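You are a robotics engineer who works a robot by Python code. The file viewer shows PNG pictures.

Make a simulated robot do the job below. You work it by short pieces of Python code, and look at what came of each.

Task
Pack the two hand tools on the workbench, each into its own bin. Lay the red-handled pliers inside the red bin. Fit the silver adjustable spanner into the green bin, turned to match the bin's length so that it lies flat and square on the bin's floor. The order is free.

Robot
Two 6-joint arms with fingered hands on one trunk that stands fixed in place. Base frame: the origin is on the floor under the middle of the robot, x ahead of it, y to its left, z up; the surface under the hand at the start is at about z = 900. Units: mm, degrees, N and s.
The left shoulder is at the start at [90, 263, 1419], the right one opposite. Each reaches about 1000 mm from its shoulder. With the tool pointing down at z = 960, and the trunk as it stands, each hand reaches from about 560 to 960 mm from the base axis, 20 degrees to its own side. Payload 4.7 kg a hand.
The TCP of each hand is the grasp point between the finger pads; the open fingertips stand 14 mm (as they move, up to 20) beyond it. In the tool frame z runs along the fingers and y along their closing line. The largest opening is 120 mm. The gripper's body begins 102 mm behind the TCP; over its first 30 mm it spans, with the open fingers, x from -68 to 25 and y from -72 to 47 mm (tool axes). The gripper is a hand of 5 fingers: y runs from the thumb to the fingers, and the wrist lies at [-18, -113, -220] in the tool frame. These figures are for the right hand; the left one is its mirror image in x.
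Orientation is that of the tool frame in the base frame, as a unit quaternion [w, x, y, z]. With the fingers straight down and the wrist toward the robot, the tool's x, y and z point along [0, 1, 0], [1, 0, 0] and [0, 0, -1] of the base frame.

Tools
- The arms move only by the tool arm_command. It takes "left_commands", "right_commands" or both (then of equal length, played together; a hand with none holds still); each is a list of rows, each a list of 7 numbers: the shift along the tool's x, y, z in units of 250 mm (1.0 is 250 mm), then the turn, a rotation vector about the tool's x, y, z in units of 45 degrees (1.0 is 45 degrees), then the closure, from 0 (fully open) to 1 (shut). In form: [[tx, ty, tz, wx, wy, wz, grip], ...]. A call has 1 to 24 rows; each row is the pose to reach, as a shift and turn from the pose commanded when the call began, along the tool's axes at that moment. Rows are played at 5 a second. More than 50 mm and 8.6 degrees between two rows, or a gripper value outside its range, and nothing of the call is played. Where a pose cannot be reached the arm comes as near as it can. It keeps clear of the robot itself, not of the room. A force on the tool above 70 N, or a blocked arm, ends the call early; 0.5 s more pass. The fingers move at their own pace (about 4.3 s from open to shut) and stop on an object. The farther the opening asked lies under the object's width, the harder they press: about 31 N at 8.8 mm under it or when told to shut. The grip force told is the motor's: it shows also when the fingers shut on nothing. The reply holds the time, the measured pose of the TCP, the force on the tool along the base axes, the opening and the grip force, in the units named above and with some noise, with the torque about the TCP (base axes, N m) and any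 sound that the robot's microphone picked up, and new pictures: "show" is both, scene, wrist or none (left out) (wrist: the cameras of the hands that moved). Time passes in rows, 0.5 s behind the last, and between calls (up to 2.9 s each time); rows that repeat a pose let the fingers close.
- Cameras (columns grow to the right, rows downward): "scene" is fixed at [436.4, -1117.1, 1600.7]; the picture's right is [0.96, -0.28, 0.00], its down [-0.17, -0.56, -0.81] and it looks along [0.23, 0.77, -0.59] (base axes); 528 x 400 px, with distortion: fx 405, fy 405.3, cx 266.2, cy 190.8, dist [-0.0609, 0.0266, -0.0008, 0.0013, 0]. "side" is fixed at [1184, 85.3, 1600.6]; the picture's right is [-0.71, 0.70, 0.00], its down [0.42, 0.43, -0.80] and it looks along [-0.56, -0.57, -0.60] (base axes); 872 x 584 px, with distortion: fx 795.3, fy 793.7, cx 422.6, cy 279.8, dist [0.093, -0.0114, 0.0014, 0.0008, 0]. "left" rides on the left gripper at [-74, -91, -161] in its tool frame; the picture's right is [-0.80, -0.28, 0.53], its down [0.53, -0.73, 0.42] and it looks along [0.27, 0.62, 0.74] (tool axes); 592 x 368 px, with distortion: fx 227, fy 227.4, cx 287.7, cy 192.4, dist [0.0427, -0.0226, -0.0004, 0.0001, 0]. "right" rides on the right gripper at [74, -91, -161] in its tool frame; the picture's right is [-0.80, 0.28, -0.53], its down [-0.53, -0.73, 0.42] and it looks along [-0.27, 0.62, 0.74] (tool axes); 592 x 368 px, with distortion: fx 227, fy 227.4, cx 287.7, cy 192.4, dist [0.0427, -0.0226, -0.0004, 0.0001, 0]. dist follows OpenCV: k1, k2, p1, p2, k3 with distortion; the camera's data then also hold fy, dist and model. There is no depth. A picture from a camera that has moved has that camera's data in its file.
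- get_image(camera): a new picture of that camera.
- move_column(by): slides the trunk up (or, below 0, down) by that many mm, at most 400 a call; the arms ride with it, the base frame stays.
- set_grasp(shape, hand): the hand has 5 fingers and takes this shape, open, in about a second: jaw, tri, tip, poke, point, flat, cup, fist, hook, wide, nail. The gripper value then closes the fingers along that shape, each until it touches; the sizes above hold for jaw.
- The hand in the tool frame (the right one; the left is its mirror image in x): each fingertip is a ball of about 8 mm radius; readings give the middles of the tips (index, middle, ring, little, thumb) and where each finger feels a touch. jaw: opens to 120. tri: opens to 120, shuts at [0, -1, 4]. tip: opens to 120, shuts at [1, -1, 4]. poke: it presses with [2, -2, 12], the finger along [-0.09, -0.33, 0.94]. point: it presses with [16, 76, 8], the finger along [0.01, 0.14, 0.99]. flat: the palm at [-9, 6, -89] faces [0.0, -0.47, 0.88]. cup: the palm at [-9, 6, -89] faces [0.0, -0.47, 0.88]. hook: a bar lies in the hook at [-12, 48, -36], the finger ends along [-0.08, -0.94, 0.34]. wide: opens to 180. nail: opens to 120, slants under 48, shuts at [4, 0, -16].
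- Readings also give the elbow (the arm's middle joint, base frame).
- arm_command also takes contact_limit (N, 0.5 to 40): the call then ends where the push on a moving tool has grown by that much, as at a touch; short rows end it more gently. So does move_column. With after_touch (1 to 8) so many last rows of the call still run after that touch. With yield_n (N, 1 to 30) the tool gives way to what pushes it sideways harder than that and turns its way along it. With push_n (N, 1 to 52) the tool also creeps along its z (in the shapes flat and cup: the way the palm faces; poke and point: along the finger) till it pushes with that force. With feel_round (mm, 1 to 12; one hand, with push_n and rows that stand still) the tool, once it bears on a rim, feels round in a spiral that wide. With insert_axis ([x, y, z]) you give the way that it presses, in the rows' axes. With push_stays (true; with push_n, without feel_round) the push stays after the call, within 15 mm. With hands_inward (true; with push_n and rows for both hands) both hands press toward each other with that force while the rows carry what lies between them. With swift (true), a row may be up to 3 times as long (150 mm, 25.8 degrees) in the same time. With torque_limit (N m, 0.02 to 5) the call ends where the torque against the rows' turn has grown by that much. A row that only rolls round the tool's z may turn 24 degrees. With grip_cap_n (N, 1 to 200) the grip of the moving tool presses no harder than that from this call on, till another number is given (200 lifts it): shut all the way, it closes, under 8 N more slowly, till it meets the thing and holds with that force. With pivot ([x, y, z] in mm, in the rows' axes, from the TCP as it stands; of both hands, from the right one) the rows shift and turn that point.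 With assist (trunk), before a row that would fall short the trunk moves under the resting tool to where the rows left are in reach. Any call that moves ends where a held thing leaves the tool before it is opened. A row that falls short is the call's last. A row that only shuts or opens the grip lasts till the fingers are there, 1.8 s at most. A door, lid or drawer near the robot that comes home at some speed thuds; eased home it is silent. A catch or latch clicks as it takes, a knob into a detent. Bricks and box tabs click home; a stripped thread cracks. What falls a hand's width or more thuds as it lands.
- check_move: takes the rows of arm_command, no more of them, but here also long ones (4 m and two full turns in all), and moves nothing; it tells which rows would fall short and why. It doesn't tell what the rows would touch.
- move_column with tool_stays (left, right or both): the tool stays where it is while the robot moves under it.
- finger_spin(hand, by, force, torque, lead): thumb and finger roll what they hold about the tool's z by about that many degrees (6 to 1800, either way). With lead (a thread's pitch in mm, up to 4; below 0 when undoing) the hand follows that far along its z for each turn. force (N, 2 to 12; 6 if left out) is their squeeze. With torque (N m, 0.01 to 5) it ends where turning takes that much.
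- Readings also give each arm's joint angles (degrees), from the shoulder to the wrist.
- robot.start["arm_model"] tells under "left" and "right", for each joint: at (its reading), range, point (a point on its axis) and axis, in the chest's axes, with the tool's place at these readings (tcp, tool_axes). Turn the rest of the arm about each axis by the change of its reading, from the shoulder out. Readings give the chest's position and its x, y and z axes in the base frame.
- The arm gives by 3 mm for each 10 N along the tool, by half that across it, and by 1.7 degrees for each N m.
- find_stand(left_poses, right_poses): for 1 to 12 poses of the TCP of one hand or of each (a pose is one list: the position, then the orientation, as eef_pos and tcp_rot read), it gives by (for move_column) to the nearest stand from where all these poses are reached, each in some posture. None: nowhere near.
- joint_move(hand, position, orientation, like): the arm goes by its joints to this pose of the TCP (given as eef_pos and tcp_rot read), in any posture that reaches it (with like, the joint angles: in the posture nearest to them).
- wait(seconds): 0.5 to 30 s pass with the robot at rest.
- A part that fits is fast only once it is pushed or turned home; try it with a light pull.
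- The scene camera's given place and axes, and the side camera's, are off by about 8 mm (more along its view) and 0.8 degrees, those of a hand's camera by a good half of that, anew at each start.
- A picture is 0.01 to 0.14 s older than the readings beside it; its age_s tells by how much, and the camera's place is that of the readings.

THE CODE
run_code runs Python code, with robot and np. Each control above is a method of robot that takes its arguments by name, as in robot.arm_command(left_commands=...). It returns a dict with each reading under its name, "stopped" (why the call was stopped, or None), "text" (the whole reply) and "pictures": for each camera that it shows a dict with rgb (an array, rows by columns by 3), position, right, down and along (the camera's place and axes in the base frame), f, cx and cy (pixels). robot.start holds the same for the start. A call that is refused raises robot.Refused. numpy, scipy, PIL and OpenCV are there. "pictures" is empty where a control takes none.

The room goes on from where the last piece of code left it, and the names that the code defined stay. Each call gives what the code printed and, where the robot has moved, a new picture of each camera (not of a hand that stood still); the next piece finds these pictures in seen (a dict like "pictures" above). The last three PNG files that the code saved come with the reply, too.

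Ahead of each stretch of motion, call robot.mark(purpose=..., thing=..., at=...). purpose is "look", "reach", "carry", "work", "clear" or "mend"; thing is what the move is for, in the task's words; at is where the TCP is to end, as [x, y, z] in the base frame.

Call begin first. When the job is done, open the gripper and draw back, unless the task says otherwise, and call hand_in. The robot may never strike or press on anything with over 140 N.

Request:
begin()

```text
The code runs in /workdir/runs/start0.
t: 0.0
left_eef_pos: [706.6, -52.9, 1280.9]
left_tcp_rot: [0.0, 0.707, 0.707, 0.0]
left_force: [-0.2, -0.1, 0.6]
left_torque: [0.0, 0.02, 0.04]
left_grip_width: 119.4
left_grasp_force: 0.1
left_shape: jaw
left_fingertips: [[-6.6, 68.8, 4.6], [13.0, 68.1, 5.7], [32.9, 69.3, -0.2], [50.8, 67.8, -22.6], [0.3, -68.4, 2.5]]
left_joint angles: [65.7, -16.4, 0.0, 89.4, -18.2, -115.8, 17.8]
left_elbow: [425.5, 70.7, 1237.1]
right_eef_pos: [418.7, -572.9, 1069.0]
right_tcp_rot: [-0.002, 0.707, 0.707, 0.0]
right_force: [-0.6, 0.2, -0.4]
right_torque: [0.0, 0.02, -0.04]
right_grip_width: 119.5
right_grasp_force: 0.1
right_shape: jaw
right_fingertips: [[7.1, 68.3, 4.3], [-12.4, 67.0, 4.6], [-33.2, 68.6, -0.1], [-51.2, 66.6, -22.2], [0.7, -69.4, 2.9]]
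right_joint angles: [-39.1, 105.6, 0.0, 123.7, 32.8, -23.6, 71.4]
right_elbow: [75.9, -681.4, 1510.1]
trunk travel left (down, up): [-883.0, 57.0]
chest position: [5.2, -5.2, 1406.3]
chest axes: [[1.0, 0.0, -0.0035], [0.0, 1.0, 0.003], [0.0035, -0.003, 1.0]]
at 0 s; pictures: scene, right, left, side
```

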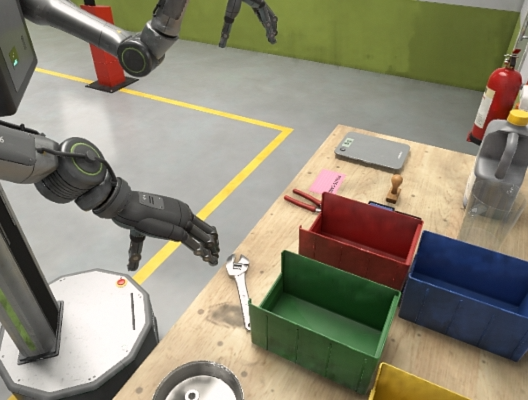

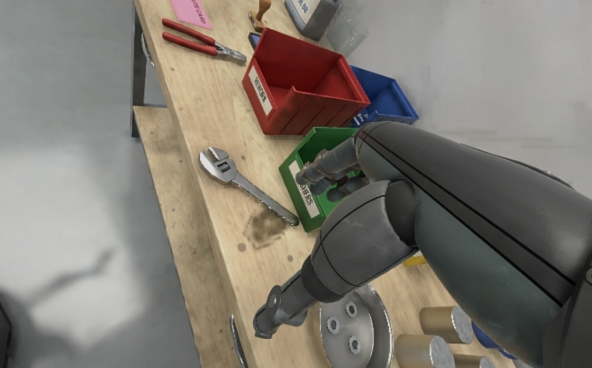

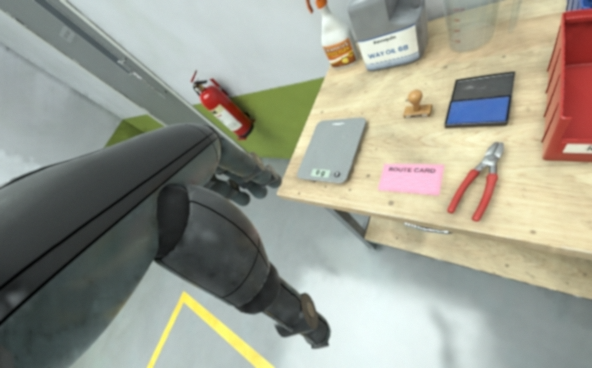

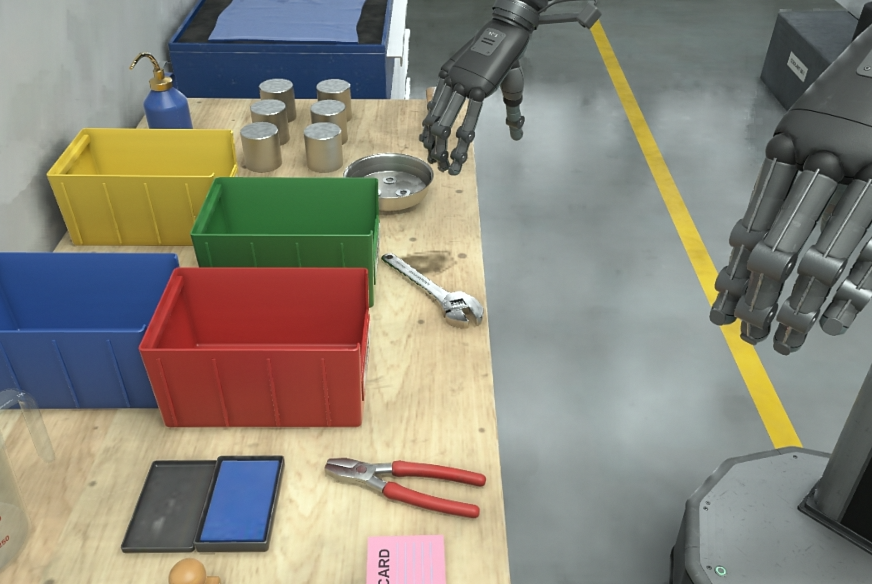

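```python
import numpy as np, cv2
from PIL import Image
S=robot.start
print(S.keys())
for k,v in S['pictures'].items():
    print(k,{a:(b if a!='rgb' else b.shape) for a,b in v.items()})
print(S['arm_model'])
P0=S['pictures']
def crop(p,box,s,name,grid=None):
    im=p['rgb'] if isinstance(p,dict) else p
    x0,y0,x1,y1=box
    c=cv2.resize(np.ascontiguousarray(im[y0:y1,x0:x1]),None,fx=s,fy=s,interpolation=cv2.INTER_CUBIC)
    if grid:
        for x in range((x0//grid+1)*grid,x1,grid):
            X=int((x-x0+0.5)*s); cv2.line(c,(X,0),(X,8),(255,255,0),1); cv2.putText(c,str(x),(X-12,20),0,0.4,(255,255,0),1)
        for y in range((y0//grid+1)*grid,y1,grid):
            Y=int((y-y0+0.5)*s); cv2.line(c,(0,Y),(8,Y),(255,255,0),1); cv2.putText(c,str(y),(10,Y+4),0,0.4,(255,255,0),1)
    Image.fromarray(c).save(name)
    return c
crop(P0['side'],(120,140,520,440),3,'a.png',20)
crop(P0['scene'],(200,150,440,400),4,'b.png',20)
crop(P0['right'],(140,0,420,260),4,'c.png',20);
```

```text
dict_keys(['stopped', 'text', 't', 'left_eef_pos', 'left_tcp_rot', 'left_force', 'left_torque', 'left_grip_width', 'left_grasp_force', 'left_shape', 'left_fingertips', 'left_joint angles', 'left_elbow', 'right_eef_pos', 'right_tcp_rot', 'right_force', 'right_torque', 'right_grip_width', 'right_grasp_force', 'right_shape', 'right_fingertips', 'right_joint angles', 'right_elbow', 'trunk travel left (down, up)', 'chest position', 'chest axes', 'pictures', 'arm_model'])
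scene {'position': array([  436.4, -1117.1,  1600.7]), 'right': array([ 0.9589, -0.2837,  0.    ]), 'down': array([-0.1671, -0.5649, -0.808 ]), 'along': array([ 0.2293,  0.7748, -0.5891]), 'f': 405.0, 'cx': 266.2, 'cy': 190.8, 'fy': 405.3, 'dist': array([-0.0609,  0.0266, -0.0008,  0.0013,  0.    ]), 'model': 'radial', 'age_s': 0.058, 'rgb': (400, 528, 3)}
right {'position': array([ 326.2, -499.7, 1231.1]), 'right': array([ 0.28  , -0.8047,  0.5237]), 'down': array([-0.7326, -0.5316, -0.4252]), 'along': array([ 0.6205, -0.2646, -0.7383]), 'f': 227.0, 'cx': 287.7, 'cy': 192.4, 'fy': 227.4, 'dist': array([ 0.0427, -0.0226, -0.0004,  0.0001,  0.    ]), 'model': 'radial', 'age_s': 0.043, 'rgb': (368, 592, 3)}
left {'position': array([ 617.6, -126.7, 1443.5]), 'right': array([-0.2788, -0.8038, -0.5255]), 'down': array([-0.7335,  0.5315, -0.4237]), 'along': array([ 0.6198,  0.2674, -0.7378]), 'f': 227.0, 'cx': 287.7, 'cy': 192.4, 'fy': 227.4, 'dist': array([ 0.0427, -0.0226, -0.0004,  0.0001,  0.    ]), 'model': 'radial', 'age_s': 0.048, 'rgb': (368, 592, 3)}
side {'position': array([1184. ,   85.3, 1600.6]), 'right': array([-0.7132,  0.701 ,  0.    ]), 'down': array([ 0.4215,  0.4288, -0.7991]), 'along': array([-0.5601, -0.5699, -0.6012]), 'f': 795.3, 'cx': 422.6, 'cy': 279.8, 'fy': 793.7, 'dist': array([ 0.093 , -0.0114,  0.0014,  0.0008,  0.    ]), 'model': 'radial', 'age_s': 0.06, 'rgb': (584, 872, 3)}
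{'left': {'at': [65.7, -16.44, 0.0, 89.36, -18.19, -115.76, 17.84], 'range': [[-66.0, 170.0], [-23.0, 147.0], [0.0, 0.0], [2.0, 144.0], [-164.0, 164.0], [-115.0, 115.0], [-172.0, 172.0]], 'point': [[65.1, 195.5, 0.0], [85.4, 267.2, 12.4], [182.9, 212.2, -50.0], [423.4, 75.3, -167.3], [491.4, 33.2, -92.9], [583.8, -27.0, 99.4], [617.2, -27.3, 55.7]], 'axis': [[0.001, -0.9562, -0.2926], [0.4085, -0.2667, 0.8729], [0.0, 0.0, 0.0], [-0.5047, -0.8629, -0.0275], [-0.417, 0.2715, -0.8674], [-0.2435, -0.9528, -0.1812], [-0.6075, 0.0042, 0.7943]], 'slides': [False, False, False, False, False, False, False], 'tcp': [698.8, -46.0, -120.0], 'tool_axes': [[0.0002, 1.0, -0.0052], [1.0, -0.0002, 0.0072], [0.0072, -0.0052, -1.0]]}, 'right': {'at': [-39.12, 105.62, 0.0, 123.67, 32.77, -23.58, 71.37], 'range': [[-66.0, 170.0], [-23.0, 147.0], [0.0, 0.0], [2.0, 144.0], [-164.0, 164.0], [-115.0, 115.0], [-172.0, 172.0]], 'point': [[65.1, -187.0, 1.1], [51.0, -261.1, 6.1], [48.7, -384.1, 41.7], [68.4, -677.2, 105.3], [150.5, -667.3, 33.9], [296.3, -584.0, -110.9], [329.6, -584.2, -154.6]], 'axis': [[-0.001, -0.9544, 0.2984], [-0.7779, 0.1883, 0.5995], [0.0, 0.0, 0.0], [0.6281, 0.2052, 0.7506], [0.6576, 0.3758, -0.653], [0.7533, -0.3166, 0.5764], [0.6066, -0.0041, -0.795]], 'slides': [False, False, False, False, False, False, False], 'tcp': [411.0, -567.3, -330.6], 'tool_axes': [[0.0, 1.0, -0.0051], [1.0, 0.0, 0.006], [0.006, -0.0051, -1.0]]}}
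at 0 s; pictures: a.png, b.png, c.png
```

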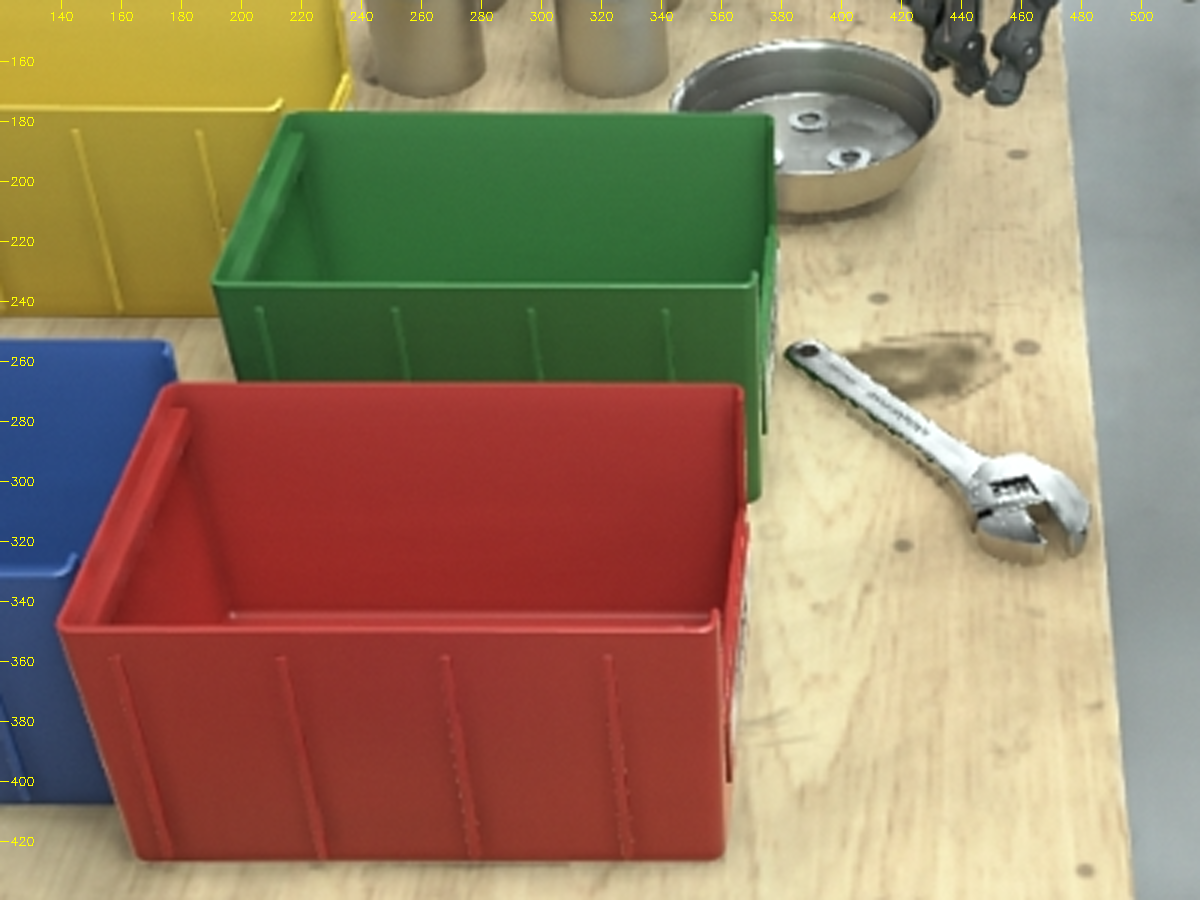

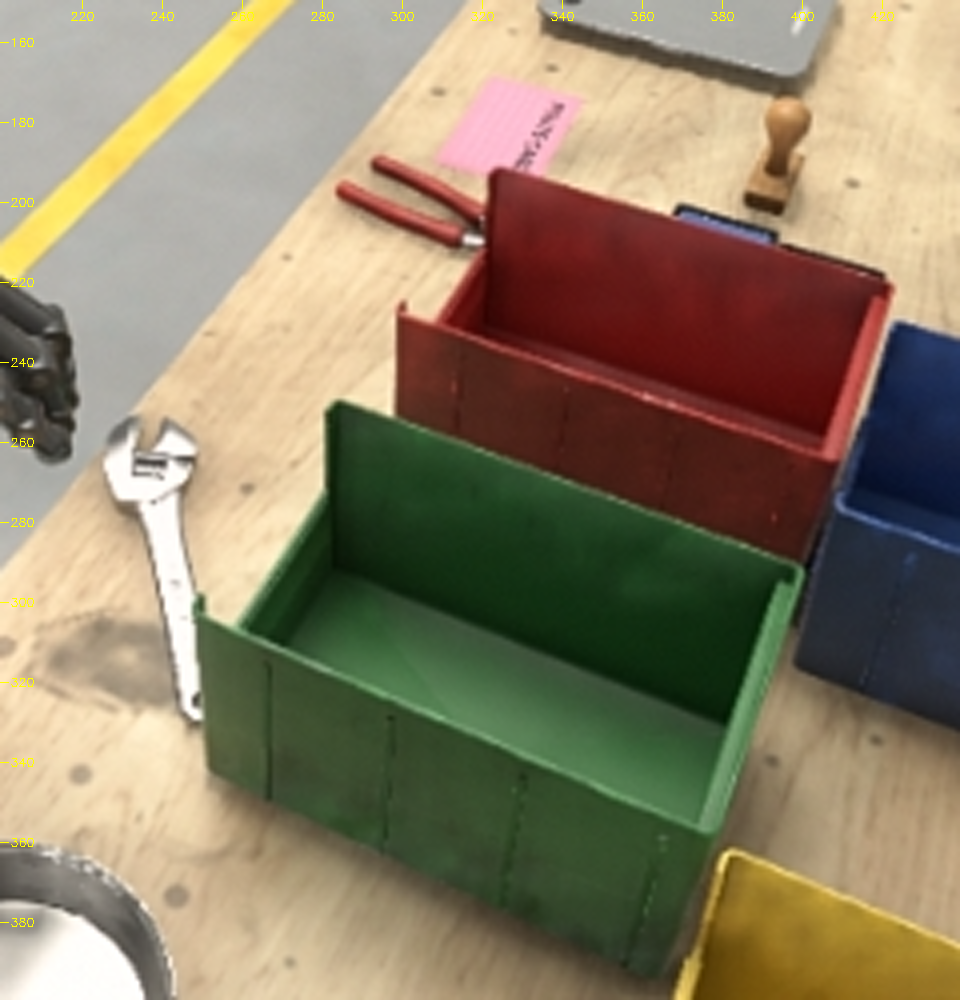

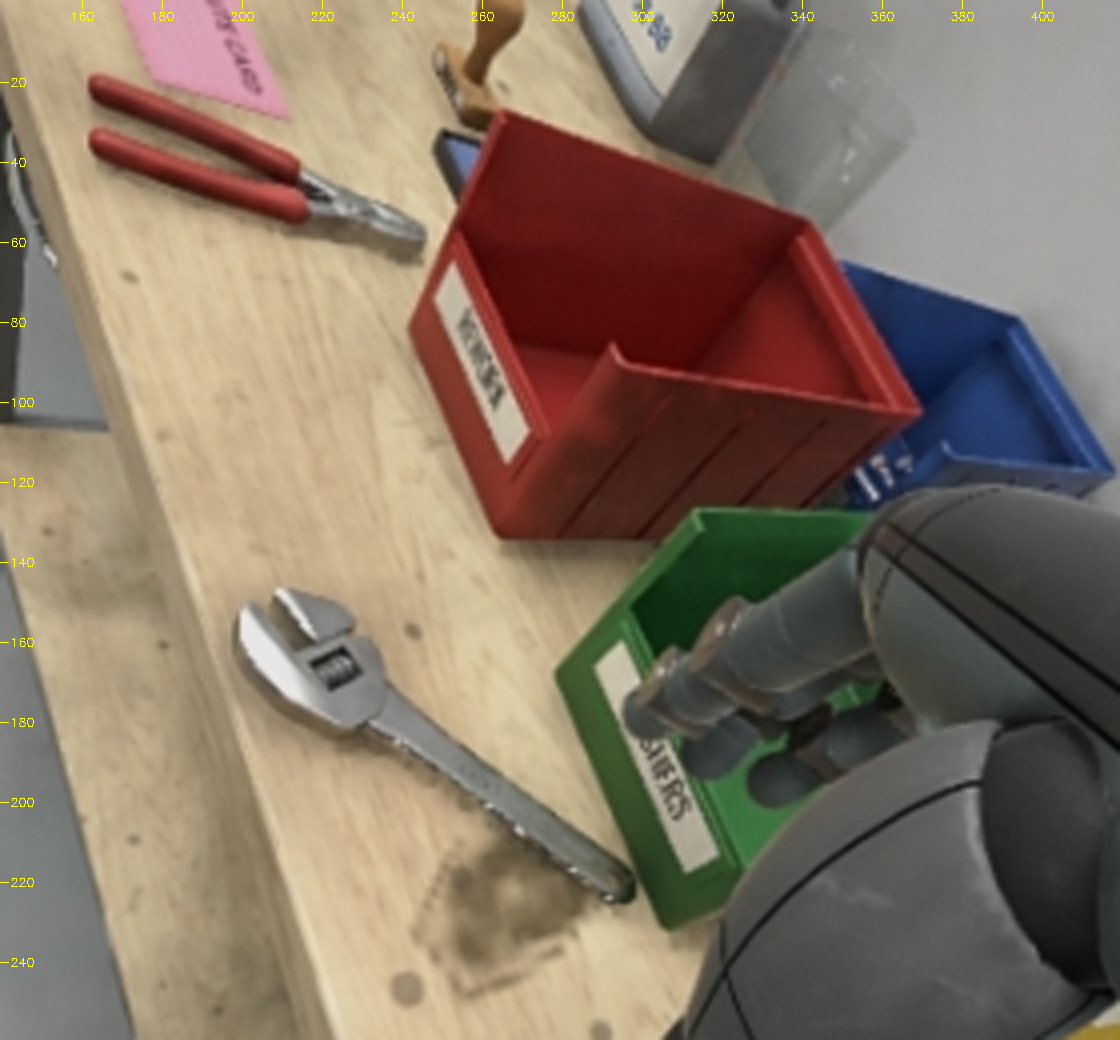

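```python
from scipy.spatial.transform import Rotation as Rot
from scipy.optimize import least_squares
def Kof(p): return np.array([[p['f'],0,p['cx']],[0,p.get('fy',p['f']),p['cy']],[0,0,1.]])
def Rof(p):
    M=np.array([p['right'],p['down'],p['along']],float)
    u,s,vt=np.linalg.svd(M); return u@vt
def ray(p,uv):
    n=cv2.undistortPoints(np.array([[uv]],float),Kof(p),np.array(p['dist'],float))[0,0]
    d=Rof(p).T@np.array([n[0],n[1],1]); return np.array(p['position'],float),d/np.linalg.norm(d)
def onz(p,uv,z):
    o,d=ray(p,uv); return o+d*(z-o[2])/d[2]
def proj(p,X):
    X=np.atleast_2d(np.array(X,float)); c=(X-p['position'])@Rof(p).T
    return cv2.projectPoints(c,np.zeros(3),np.zeros(3),Kof(p),np.array(p['dist'],float))[0][:,0]
def tri(obs):
    A=np.zeros((3,3));b=np.zeros(3)
    for p,uv in obs:
        o,d=ray(p,uv);M=np.eye(3)-np.outer(d,d);A+=M;b+=M@o
    X=np.linalg.solve(A,b)
    return X,[np.round(proj(p,X)[0]-uv,1) for p,uv in obs]
np.set_printoptions(precision=1,suppress=True)
# average several pictures
def avgimg(cam,n=6):
    ps=[robot.get_image(camera=cam) for i in range(n)]
    ps=[q['pictures'][cam] if 'pictures' in q else q for q in ps]
    p=dict(ps[-1]); p['rgb']=np.clip(np.mean([q['rgb'].astype(float) for q in ps],0)+.5,0,255).astype(np.uint8)
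    for k in ('position','right','down','along'): p[k]=np.mean([q[k] for q in ps],0)
    return p
A0={c:avgimg(c) for c in ('scene','side','left','right')}
crop(A0['side'],(300,420,520,584),5,'a.png',20)
crop(A0['left'],(360,0,592,250),4,'b.png',20)
crop(A0['side'],(360,230,510,350),7,'c.png',10);
```

```text
at 0 s; pictures: a.png, b.png, c.png
```

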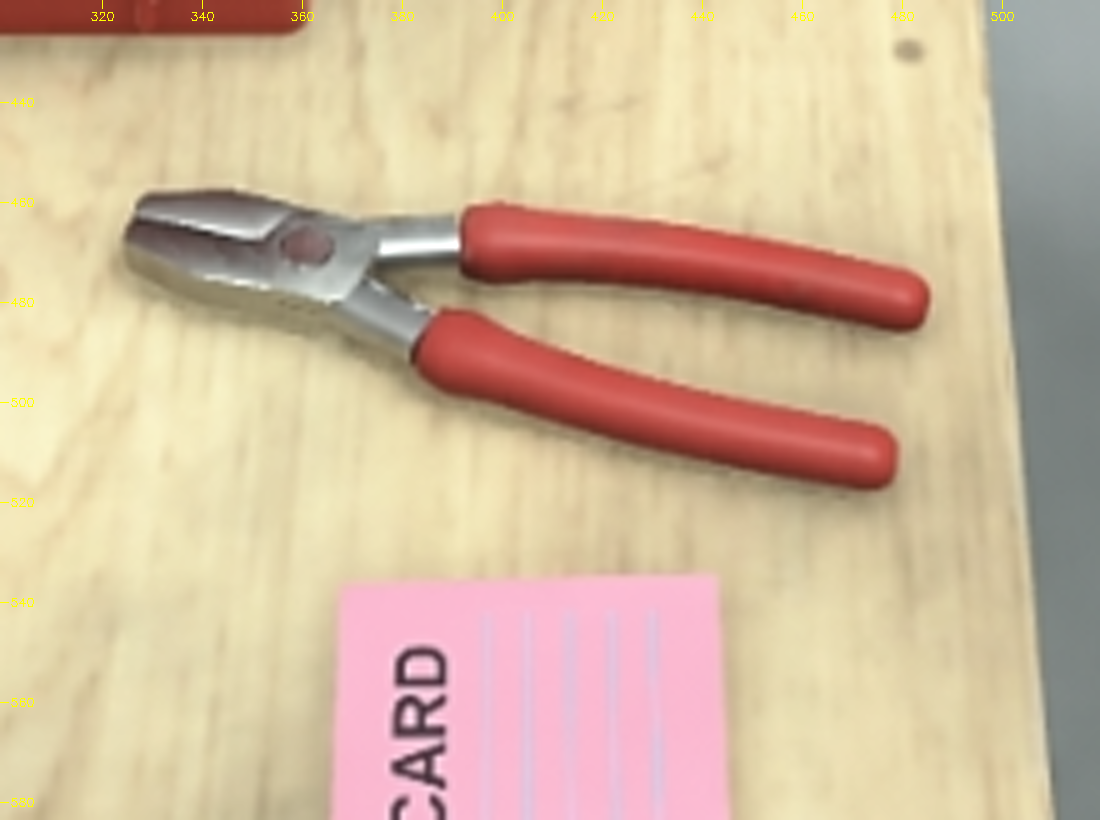

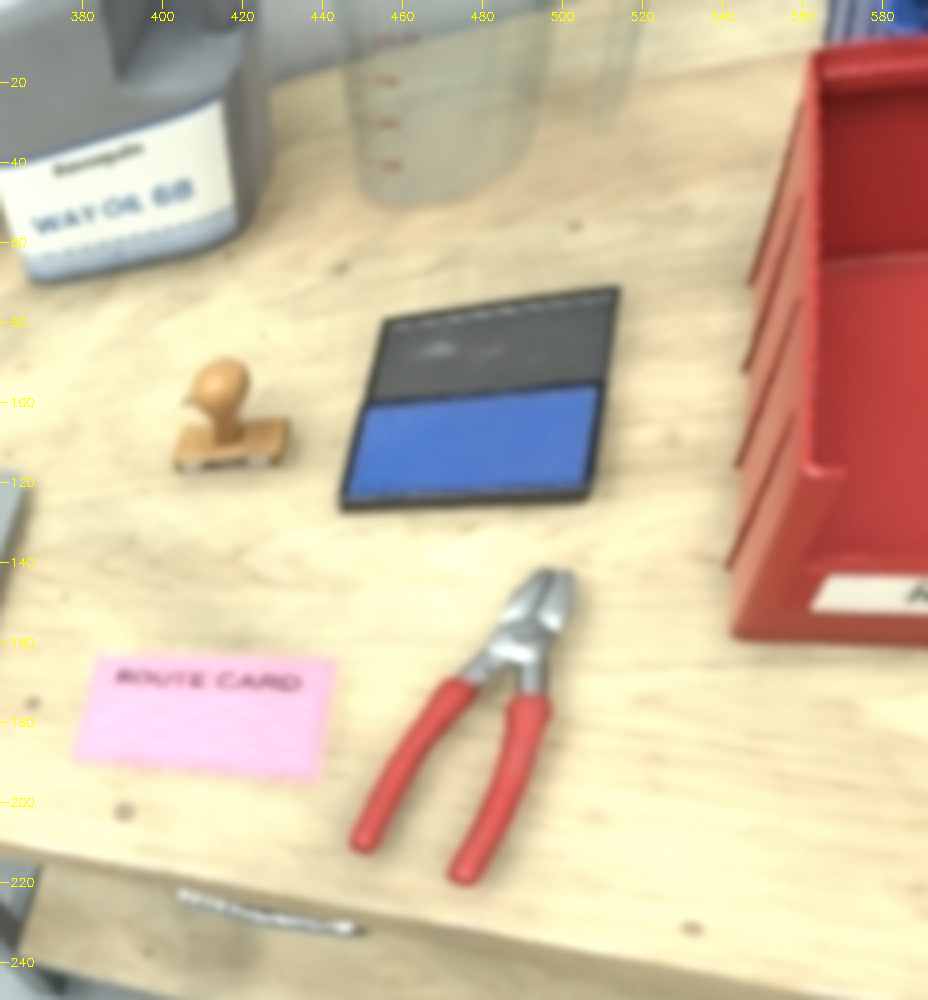

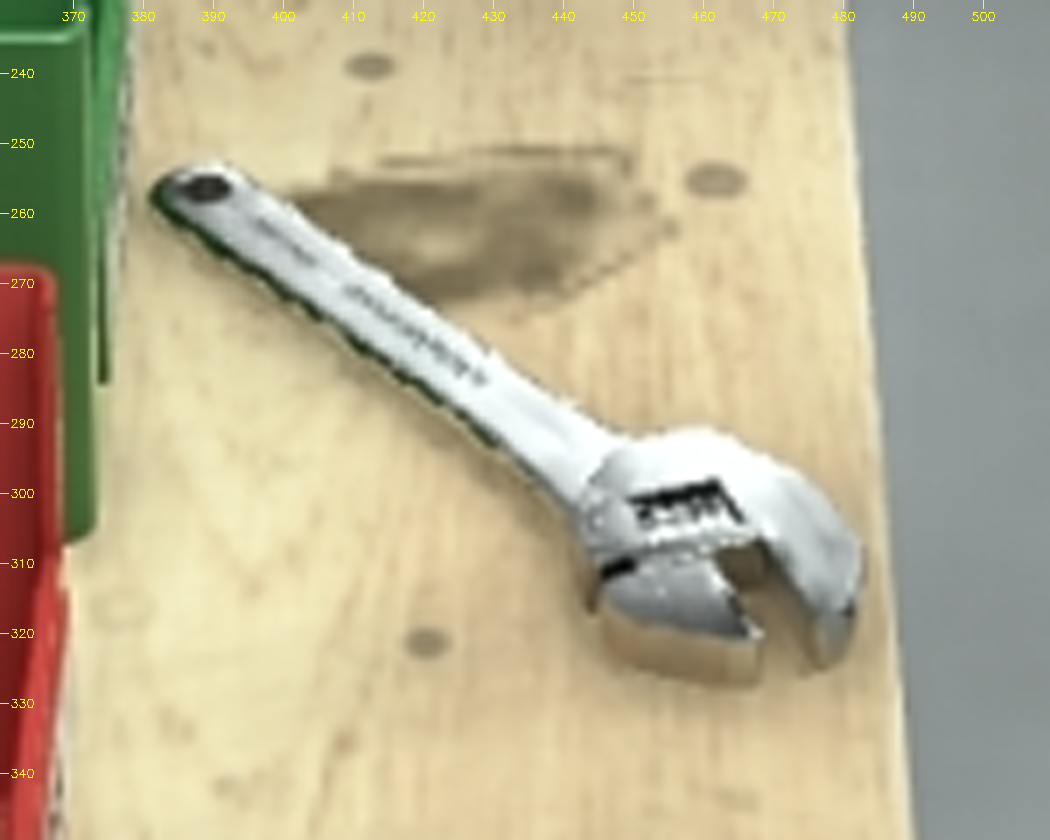

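```python
def Rq(q): return Rot.from_quat([q[1],q[2],q[3],q[0]]).as_matrix()
def tips(r,h): return np.array(r[h+'_eef_pos'])+np.array(r[h+'_fingertips'])@Rq(r[h+'_tcp_rot']).T
for h in ('left','right'):
    for c in ('scene','side',h):
        print(h,c,proj(A0[c],tips(S,h)).tolist())
F={'K1':dict(side=(420.3,321.5),scene=(261.3,271.5),right=(242.8,157.3)),
'K2':dict(side=(461.8,255.3),scene=(201.3,311),right=(241.3,247)),
'K3':dict(side=(412.4,239),scene=(219.8,343.3),right=(289.5,257.5)),
'K4':dict(side=(481.1,429.7),scene=(271.3,213.8),right=(171.8,68.5),left=(532.5,231.8)),
'K5':dict(scene=(309,172.5),left=(390.5,202.3)),
'C1':dict(side=(367.9,536.7),left=(443.8,164.3),right=(212.3,29.8)),
'C2':dict(side=(443.1,534.5),left=(439,195),right=(178.3,19.8),scene=(308.8,190.3)),
'C3':dict(left=(383.8,163.5),scene=(345.8,174)),
'C4':dict(left=(378.5,189.8),scene=(322.5,168.3))}
for k,o in F.items(): print(k,*tri([(A0[c],uv) for c,uv in o.items()]))
crop(A0['side'],(400,80,550,190),7,'a.png',10)
crop(A0['side'],(690,250,872,370),6,'b.png',10)
crop(A0['scene'],(110,0,300,290),4,'c.png',20);
```

```text
left scene [[275.5072103562214, 45.77529042152568], [273.1057236147996, 44.184976913893166], [271.4132192084561, 40.00364857800983], [269.07285543107304, 30.127385253806267], [225.15292968166523, 48.69922459966455]]
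left side [[725.0876711732959, 319.4373190306629], [755.3435345369901, 335.005372386053], [789.3613238649257, 344.2962411376443], [833.4686632989819, 328.5539372119194], [835.0146594906926, 235.51420547488817]]
left left [[278.0690873567147, 183.65003330489355], [264.38752919451986, 194.44045894910292], [246.60754782983915, 201.07448828054532], [219.19769026770803, 202.6567239542465], [319.66627011329297, 332.91504682817424]]
right scene [[208.4854639257095, 251.46881102879763], [209.6590611937788, 258.9848407632428], [212.39318201176172, 265.05396151964453], [212.1607872414633, 263.7502920638832], [133.06185071262877, 268.3109170556364]]
right side [[452.53296305064447, 173.78675553041853], [442.945481093957, 168.689474201873], [431.4416529410722, 160.89126893031232], [423.3084878563238, 141.72204027726343], [514.869412560212, 138.25468609470298]]
right right [[298.06284616862035, 181.19432986555478], [311.9159050116447, 192.05850925293174], [329.6353374376204, 199.32714116607872], [356.7473169674653, 201.3088711645279], [255.8676212837004, 328.3650512523712]]
K1 [ 606.5 -507.   909.8] [array([-0.2, -1.4]), array([0.5, 0.8]), array([-1.3, -0.7])]
K2 [ 456.3 -574.7  910.1] [array([-1.8, -0.6]), array([-0.2, -0.2]), array([-1.7,  0.2])]
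K3 [ 479.  -657.8  909.6] [array([-1.5, -0.1]), array([ 0.1, -1. ]), array([-0.8,  1.2])]
K4 [ 692.1 -318.6  909.3] [array([ 0.3, -1.1]), array([1.8, 1.2]), array([-1.5, -2.4]), array([1.6, 2. ])]
K5 [ 858.5 -163.7  918.2] [array([ 1.1, -0.6]), array([0.8, 1.5])]
C1 [ 881.7 -302.1  908.4] [array([-1. ,  1.5]), array([1. , 0.9]), array([ 0.3, -1. ])]
C2 [ 824.5 -250.4  911.7] [array([ 0.6, -1.2]), array([0.4, 1.1]), array([-1. , -2.6]), array([1.2, 1.3])]
C3 [ 959.7 -205.9  919.8] [array([0.4, 0.7]), array([ 0.5, -0.4])]
C4 [ 902.7 -158.8  921.1] [array([0.3, 0.6]), array([ 0.4, -0.3])]
at 0 s; pictures: a.png, b.png, c.png
```

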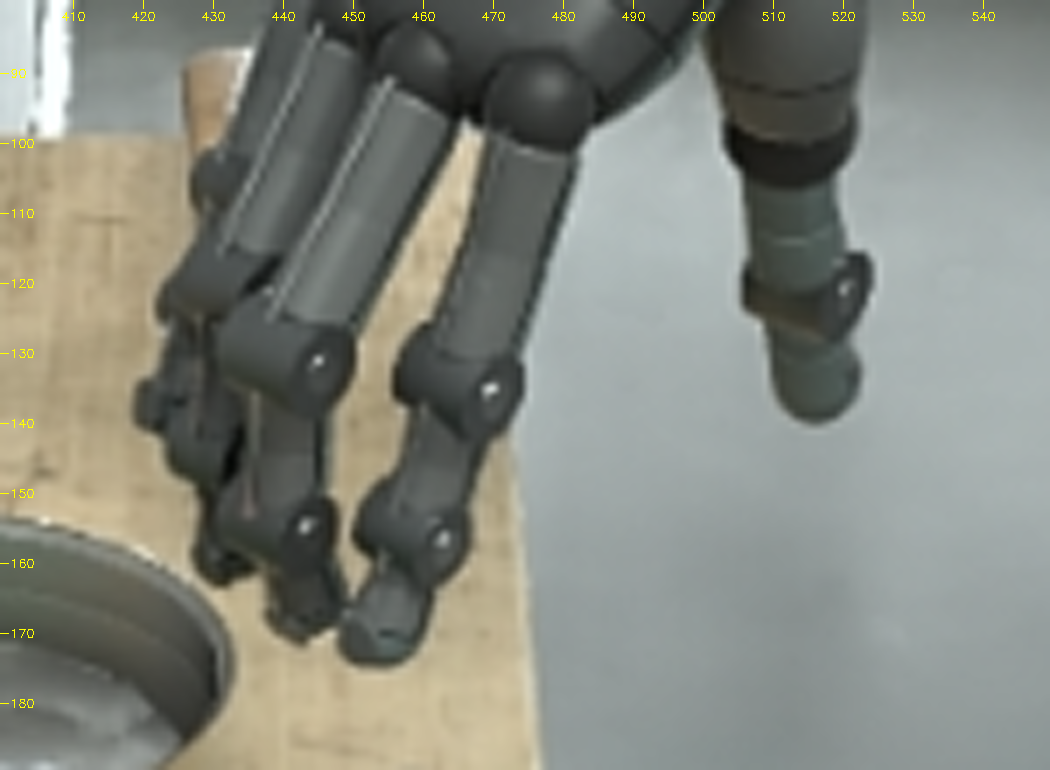

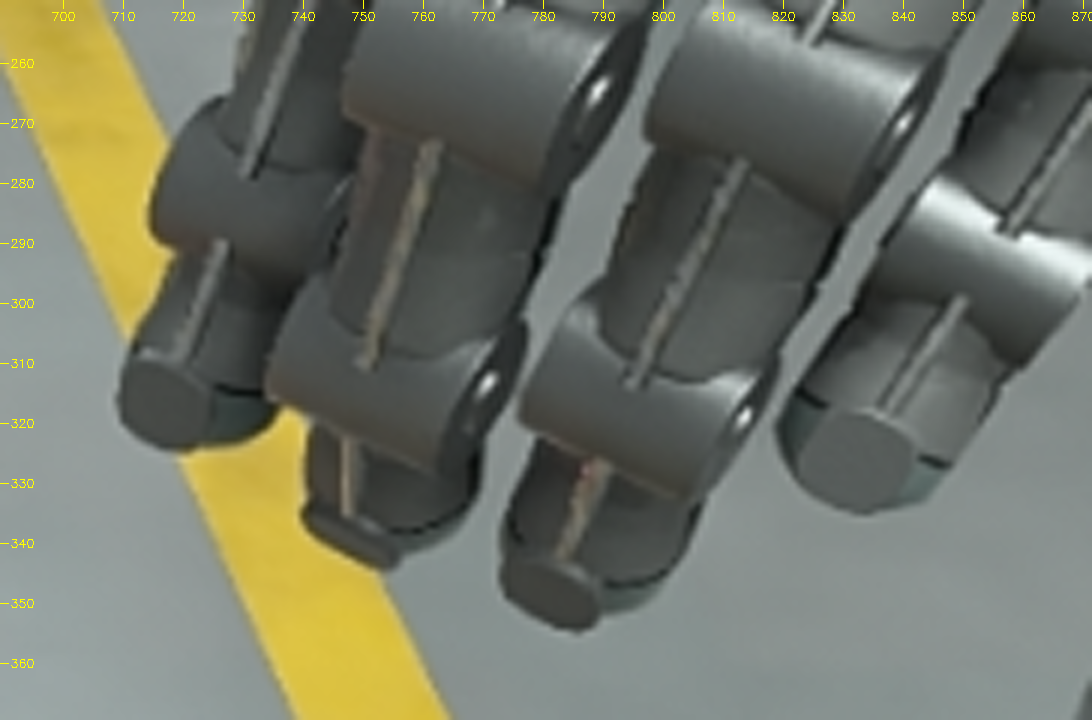

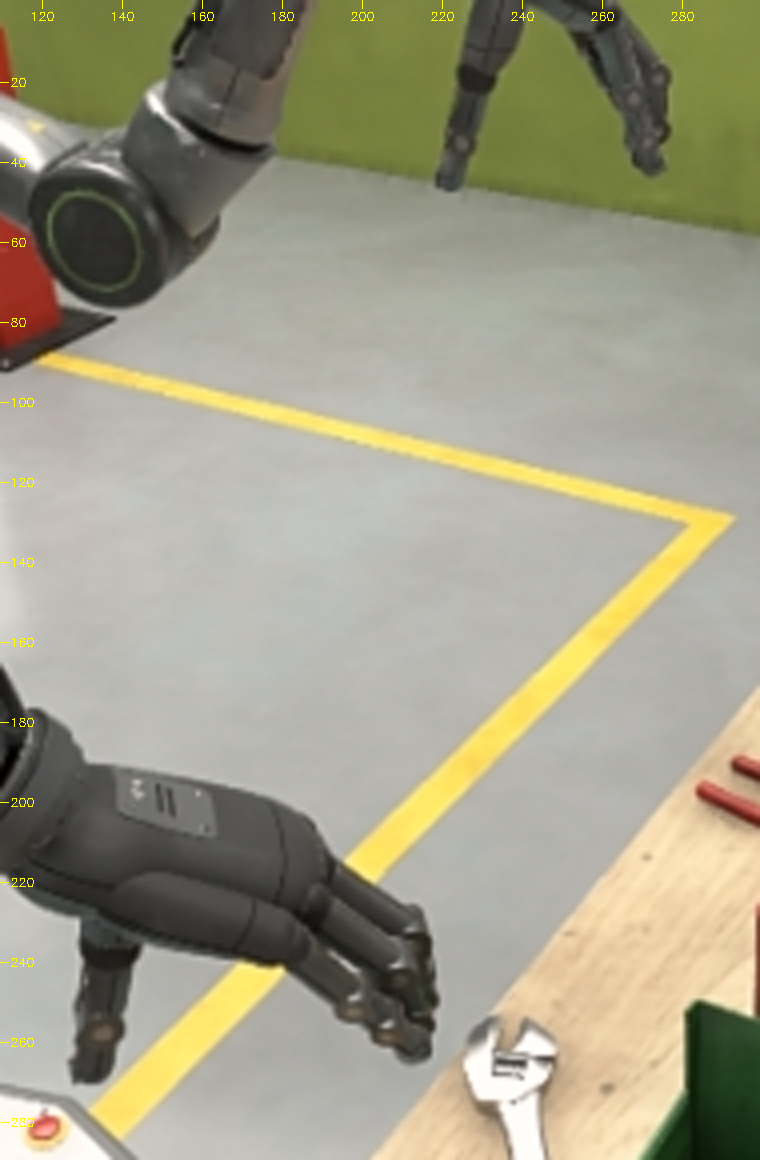

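```python
def gam(p,g=0.7): return (255*(p['rgb']/255.)**g).astype(np.uint8)
crop(gam(A0['scene']),(215,235,415,400),6,'a.png',10)
crop(gam(A0['scene']),(275,175,435,300),7,'b.png',10)
crop(gam(A0['right']),(180,110,380,350),5,'c.png',10);
```

```text
at 0 s; pictures: a.png, b.png, c.png
```

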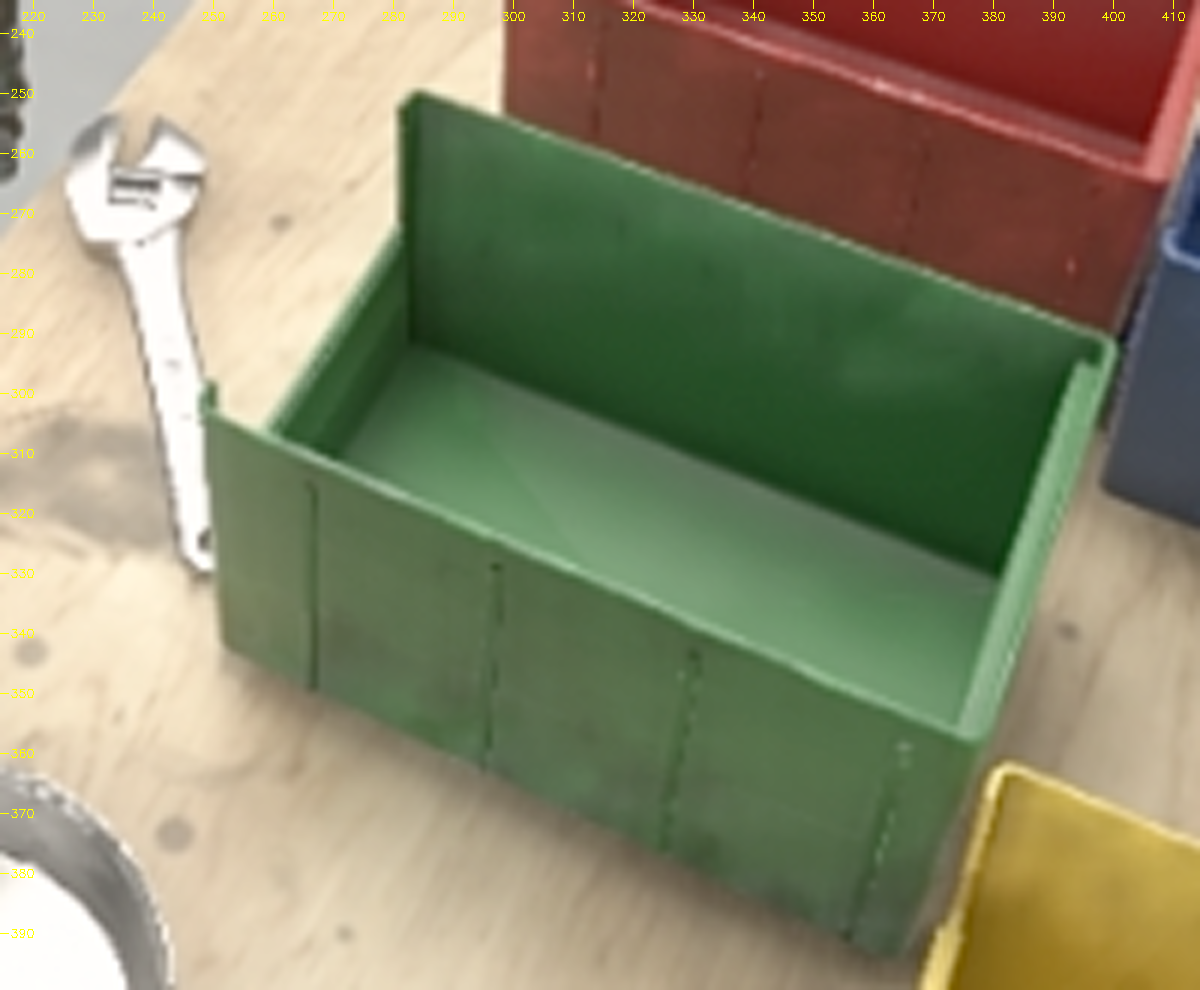

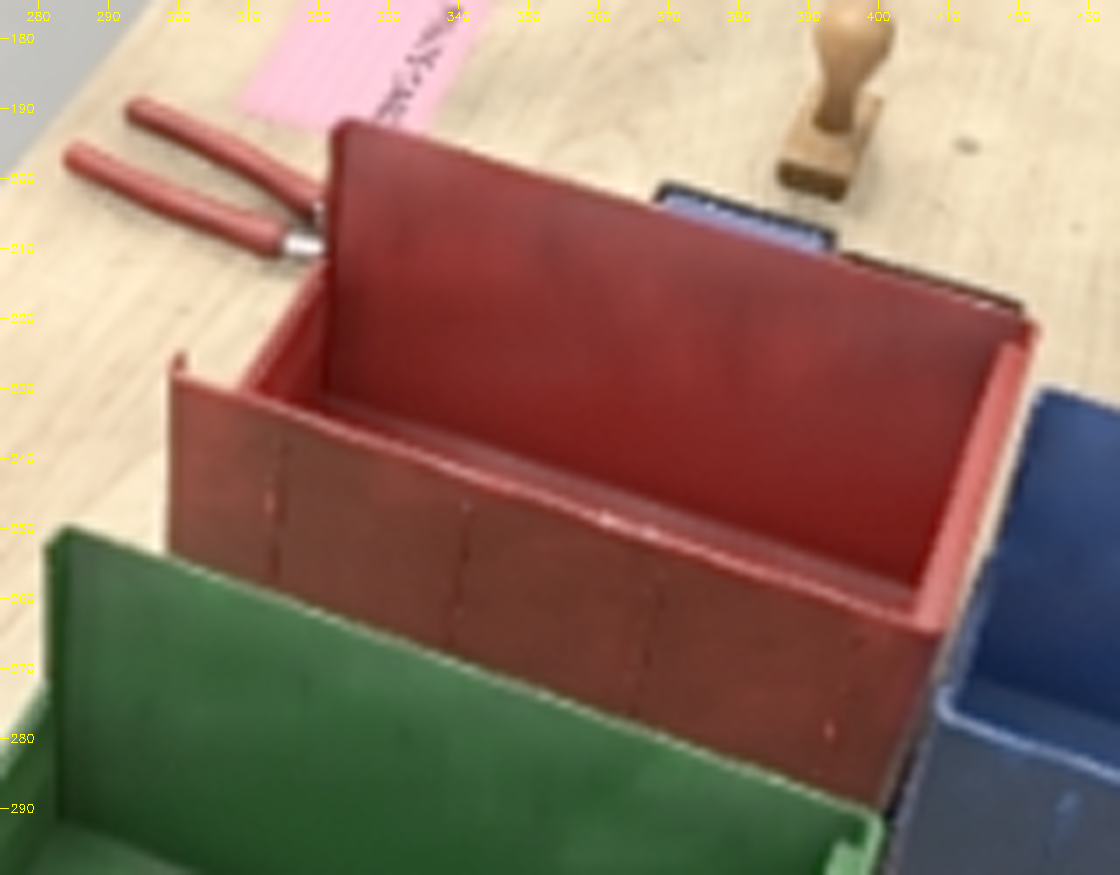

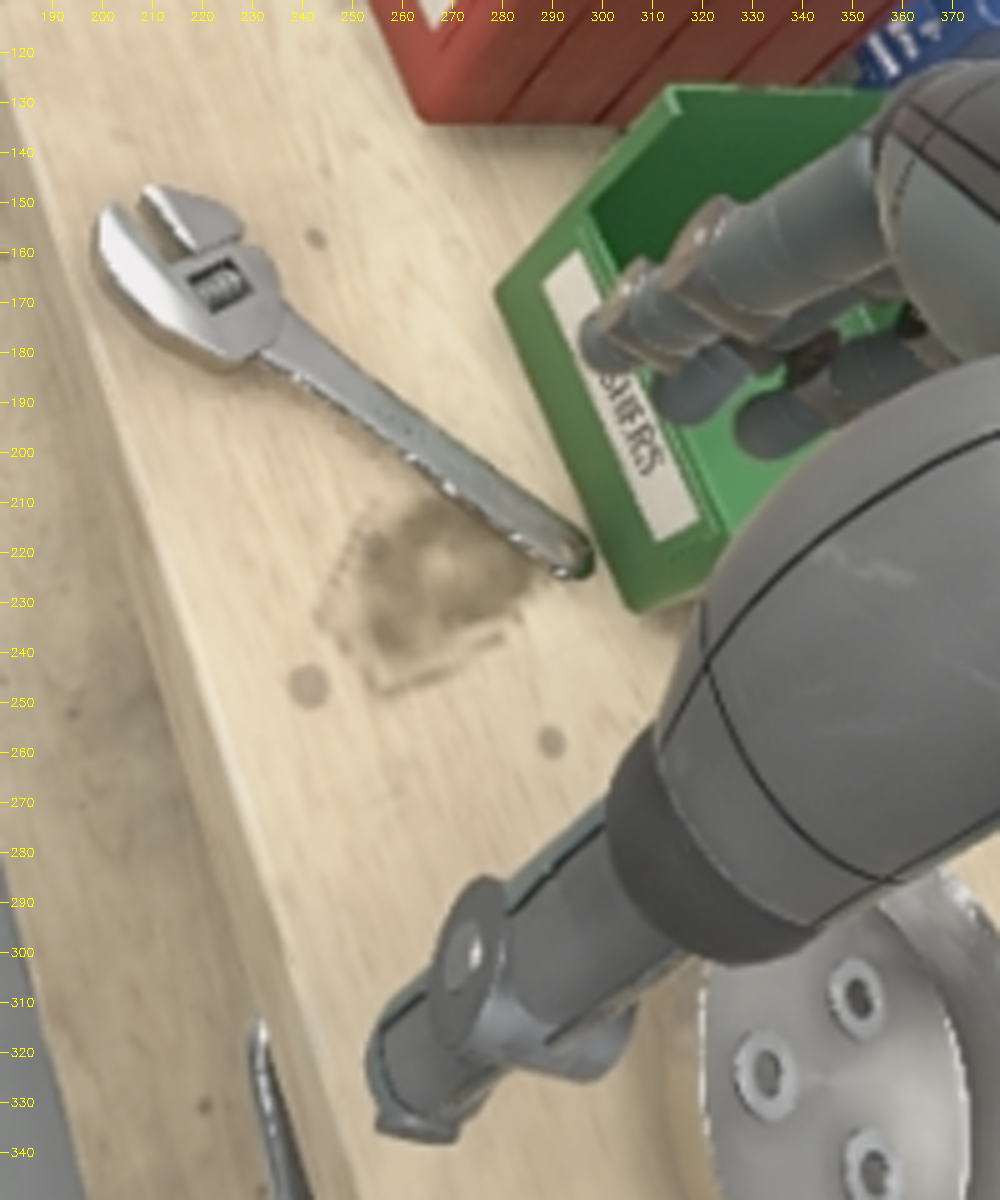

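```python
crop(gam(A0['side']),(180,165,400,315),6,'a.png',10)
crop(gam(A0['side']),(130,255,390,435),5,'b.png',10)
crop(gam(A0['right']),(230,15,380,145),7,'c.png',10);
```

```text
at 0 s; pictures: a.png, b.png, c.png
```

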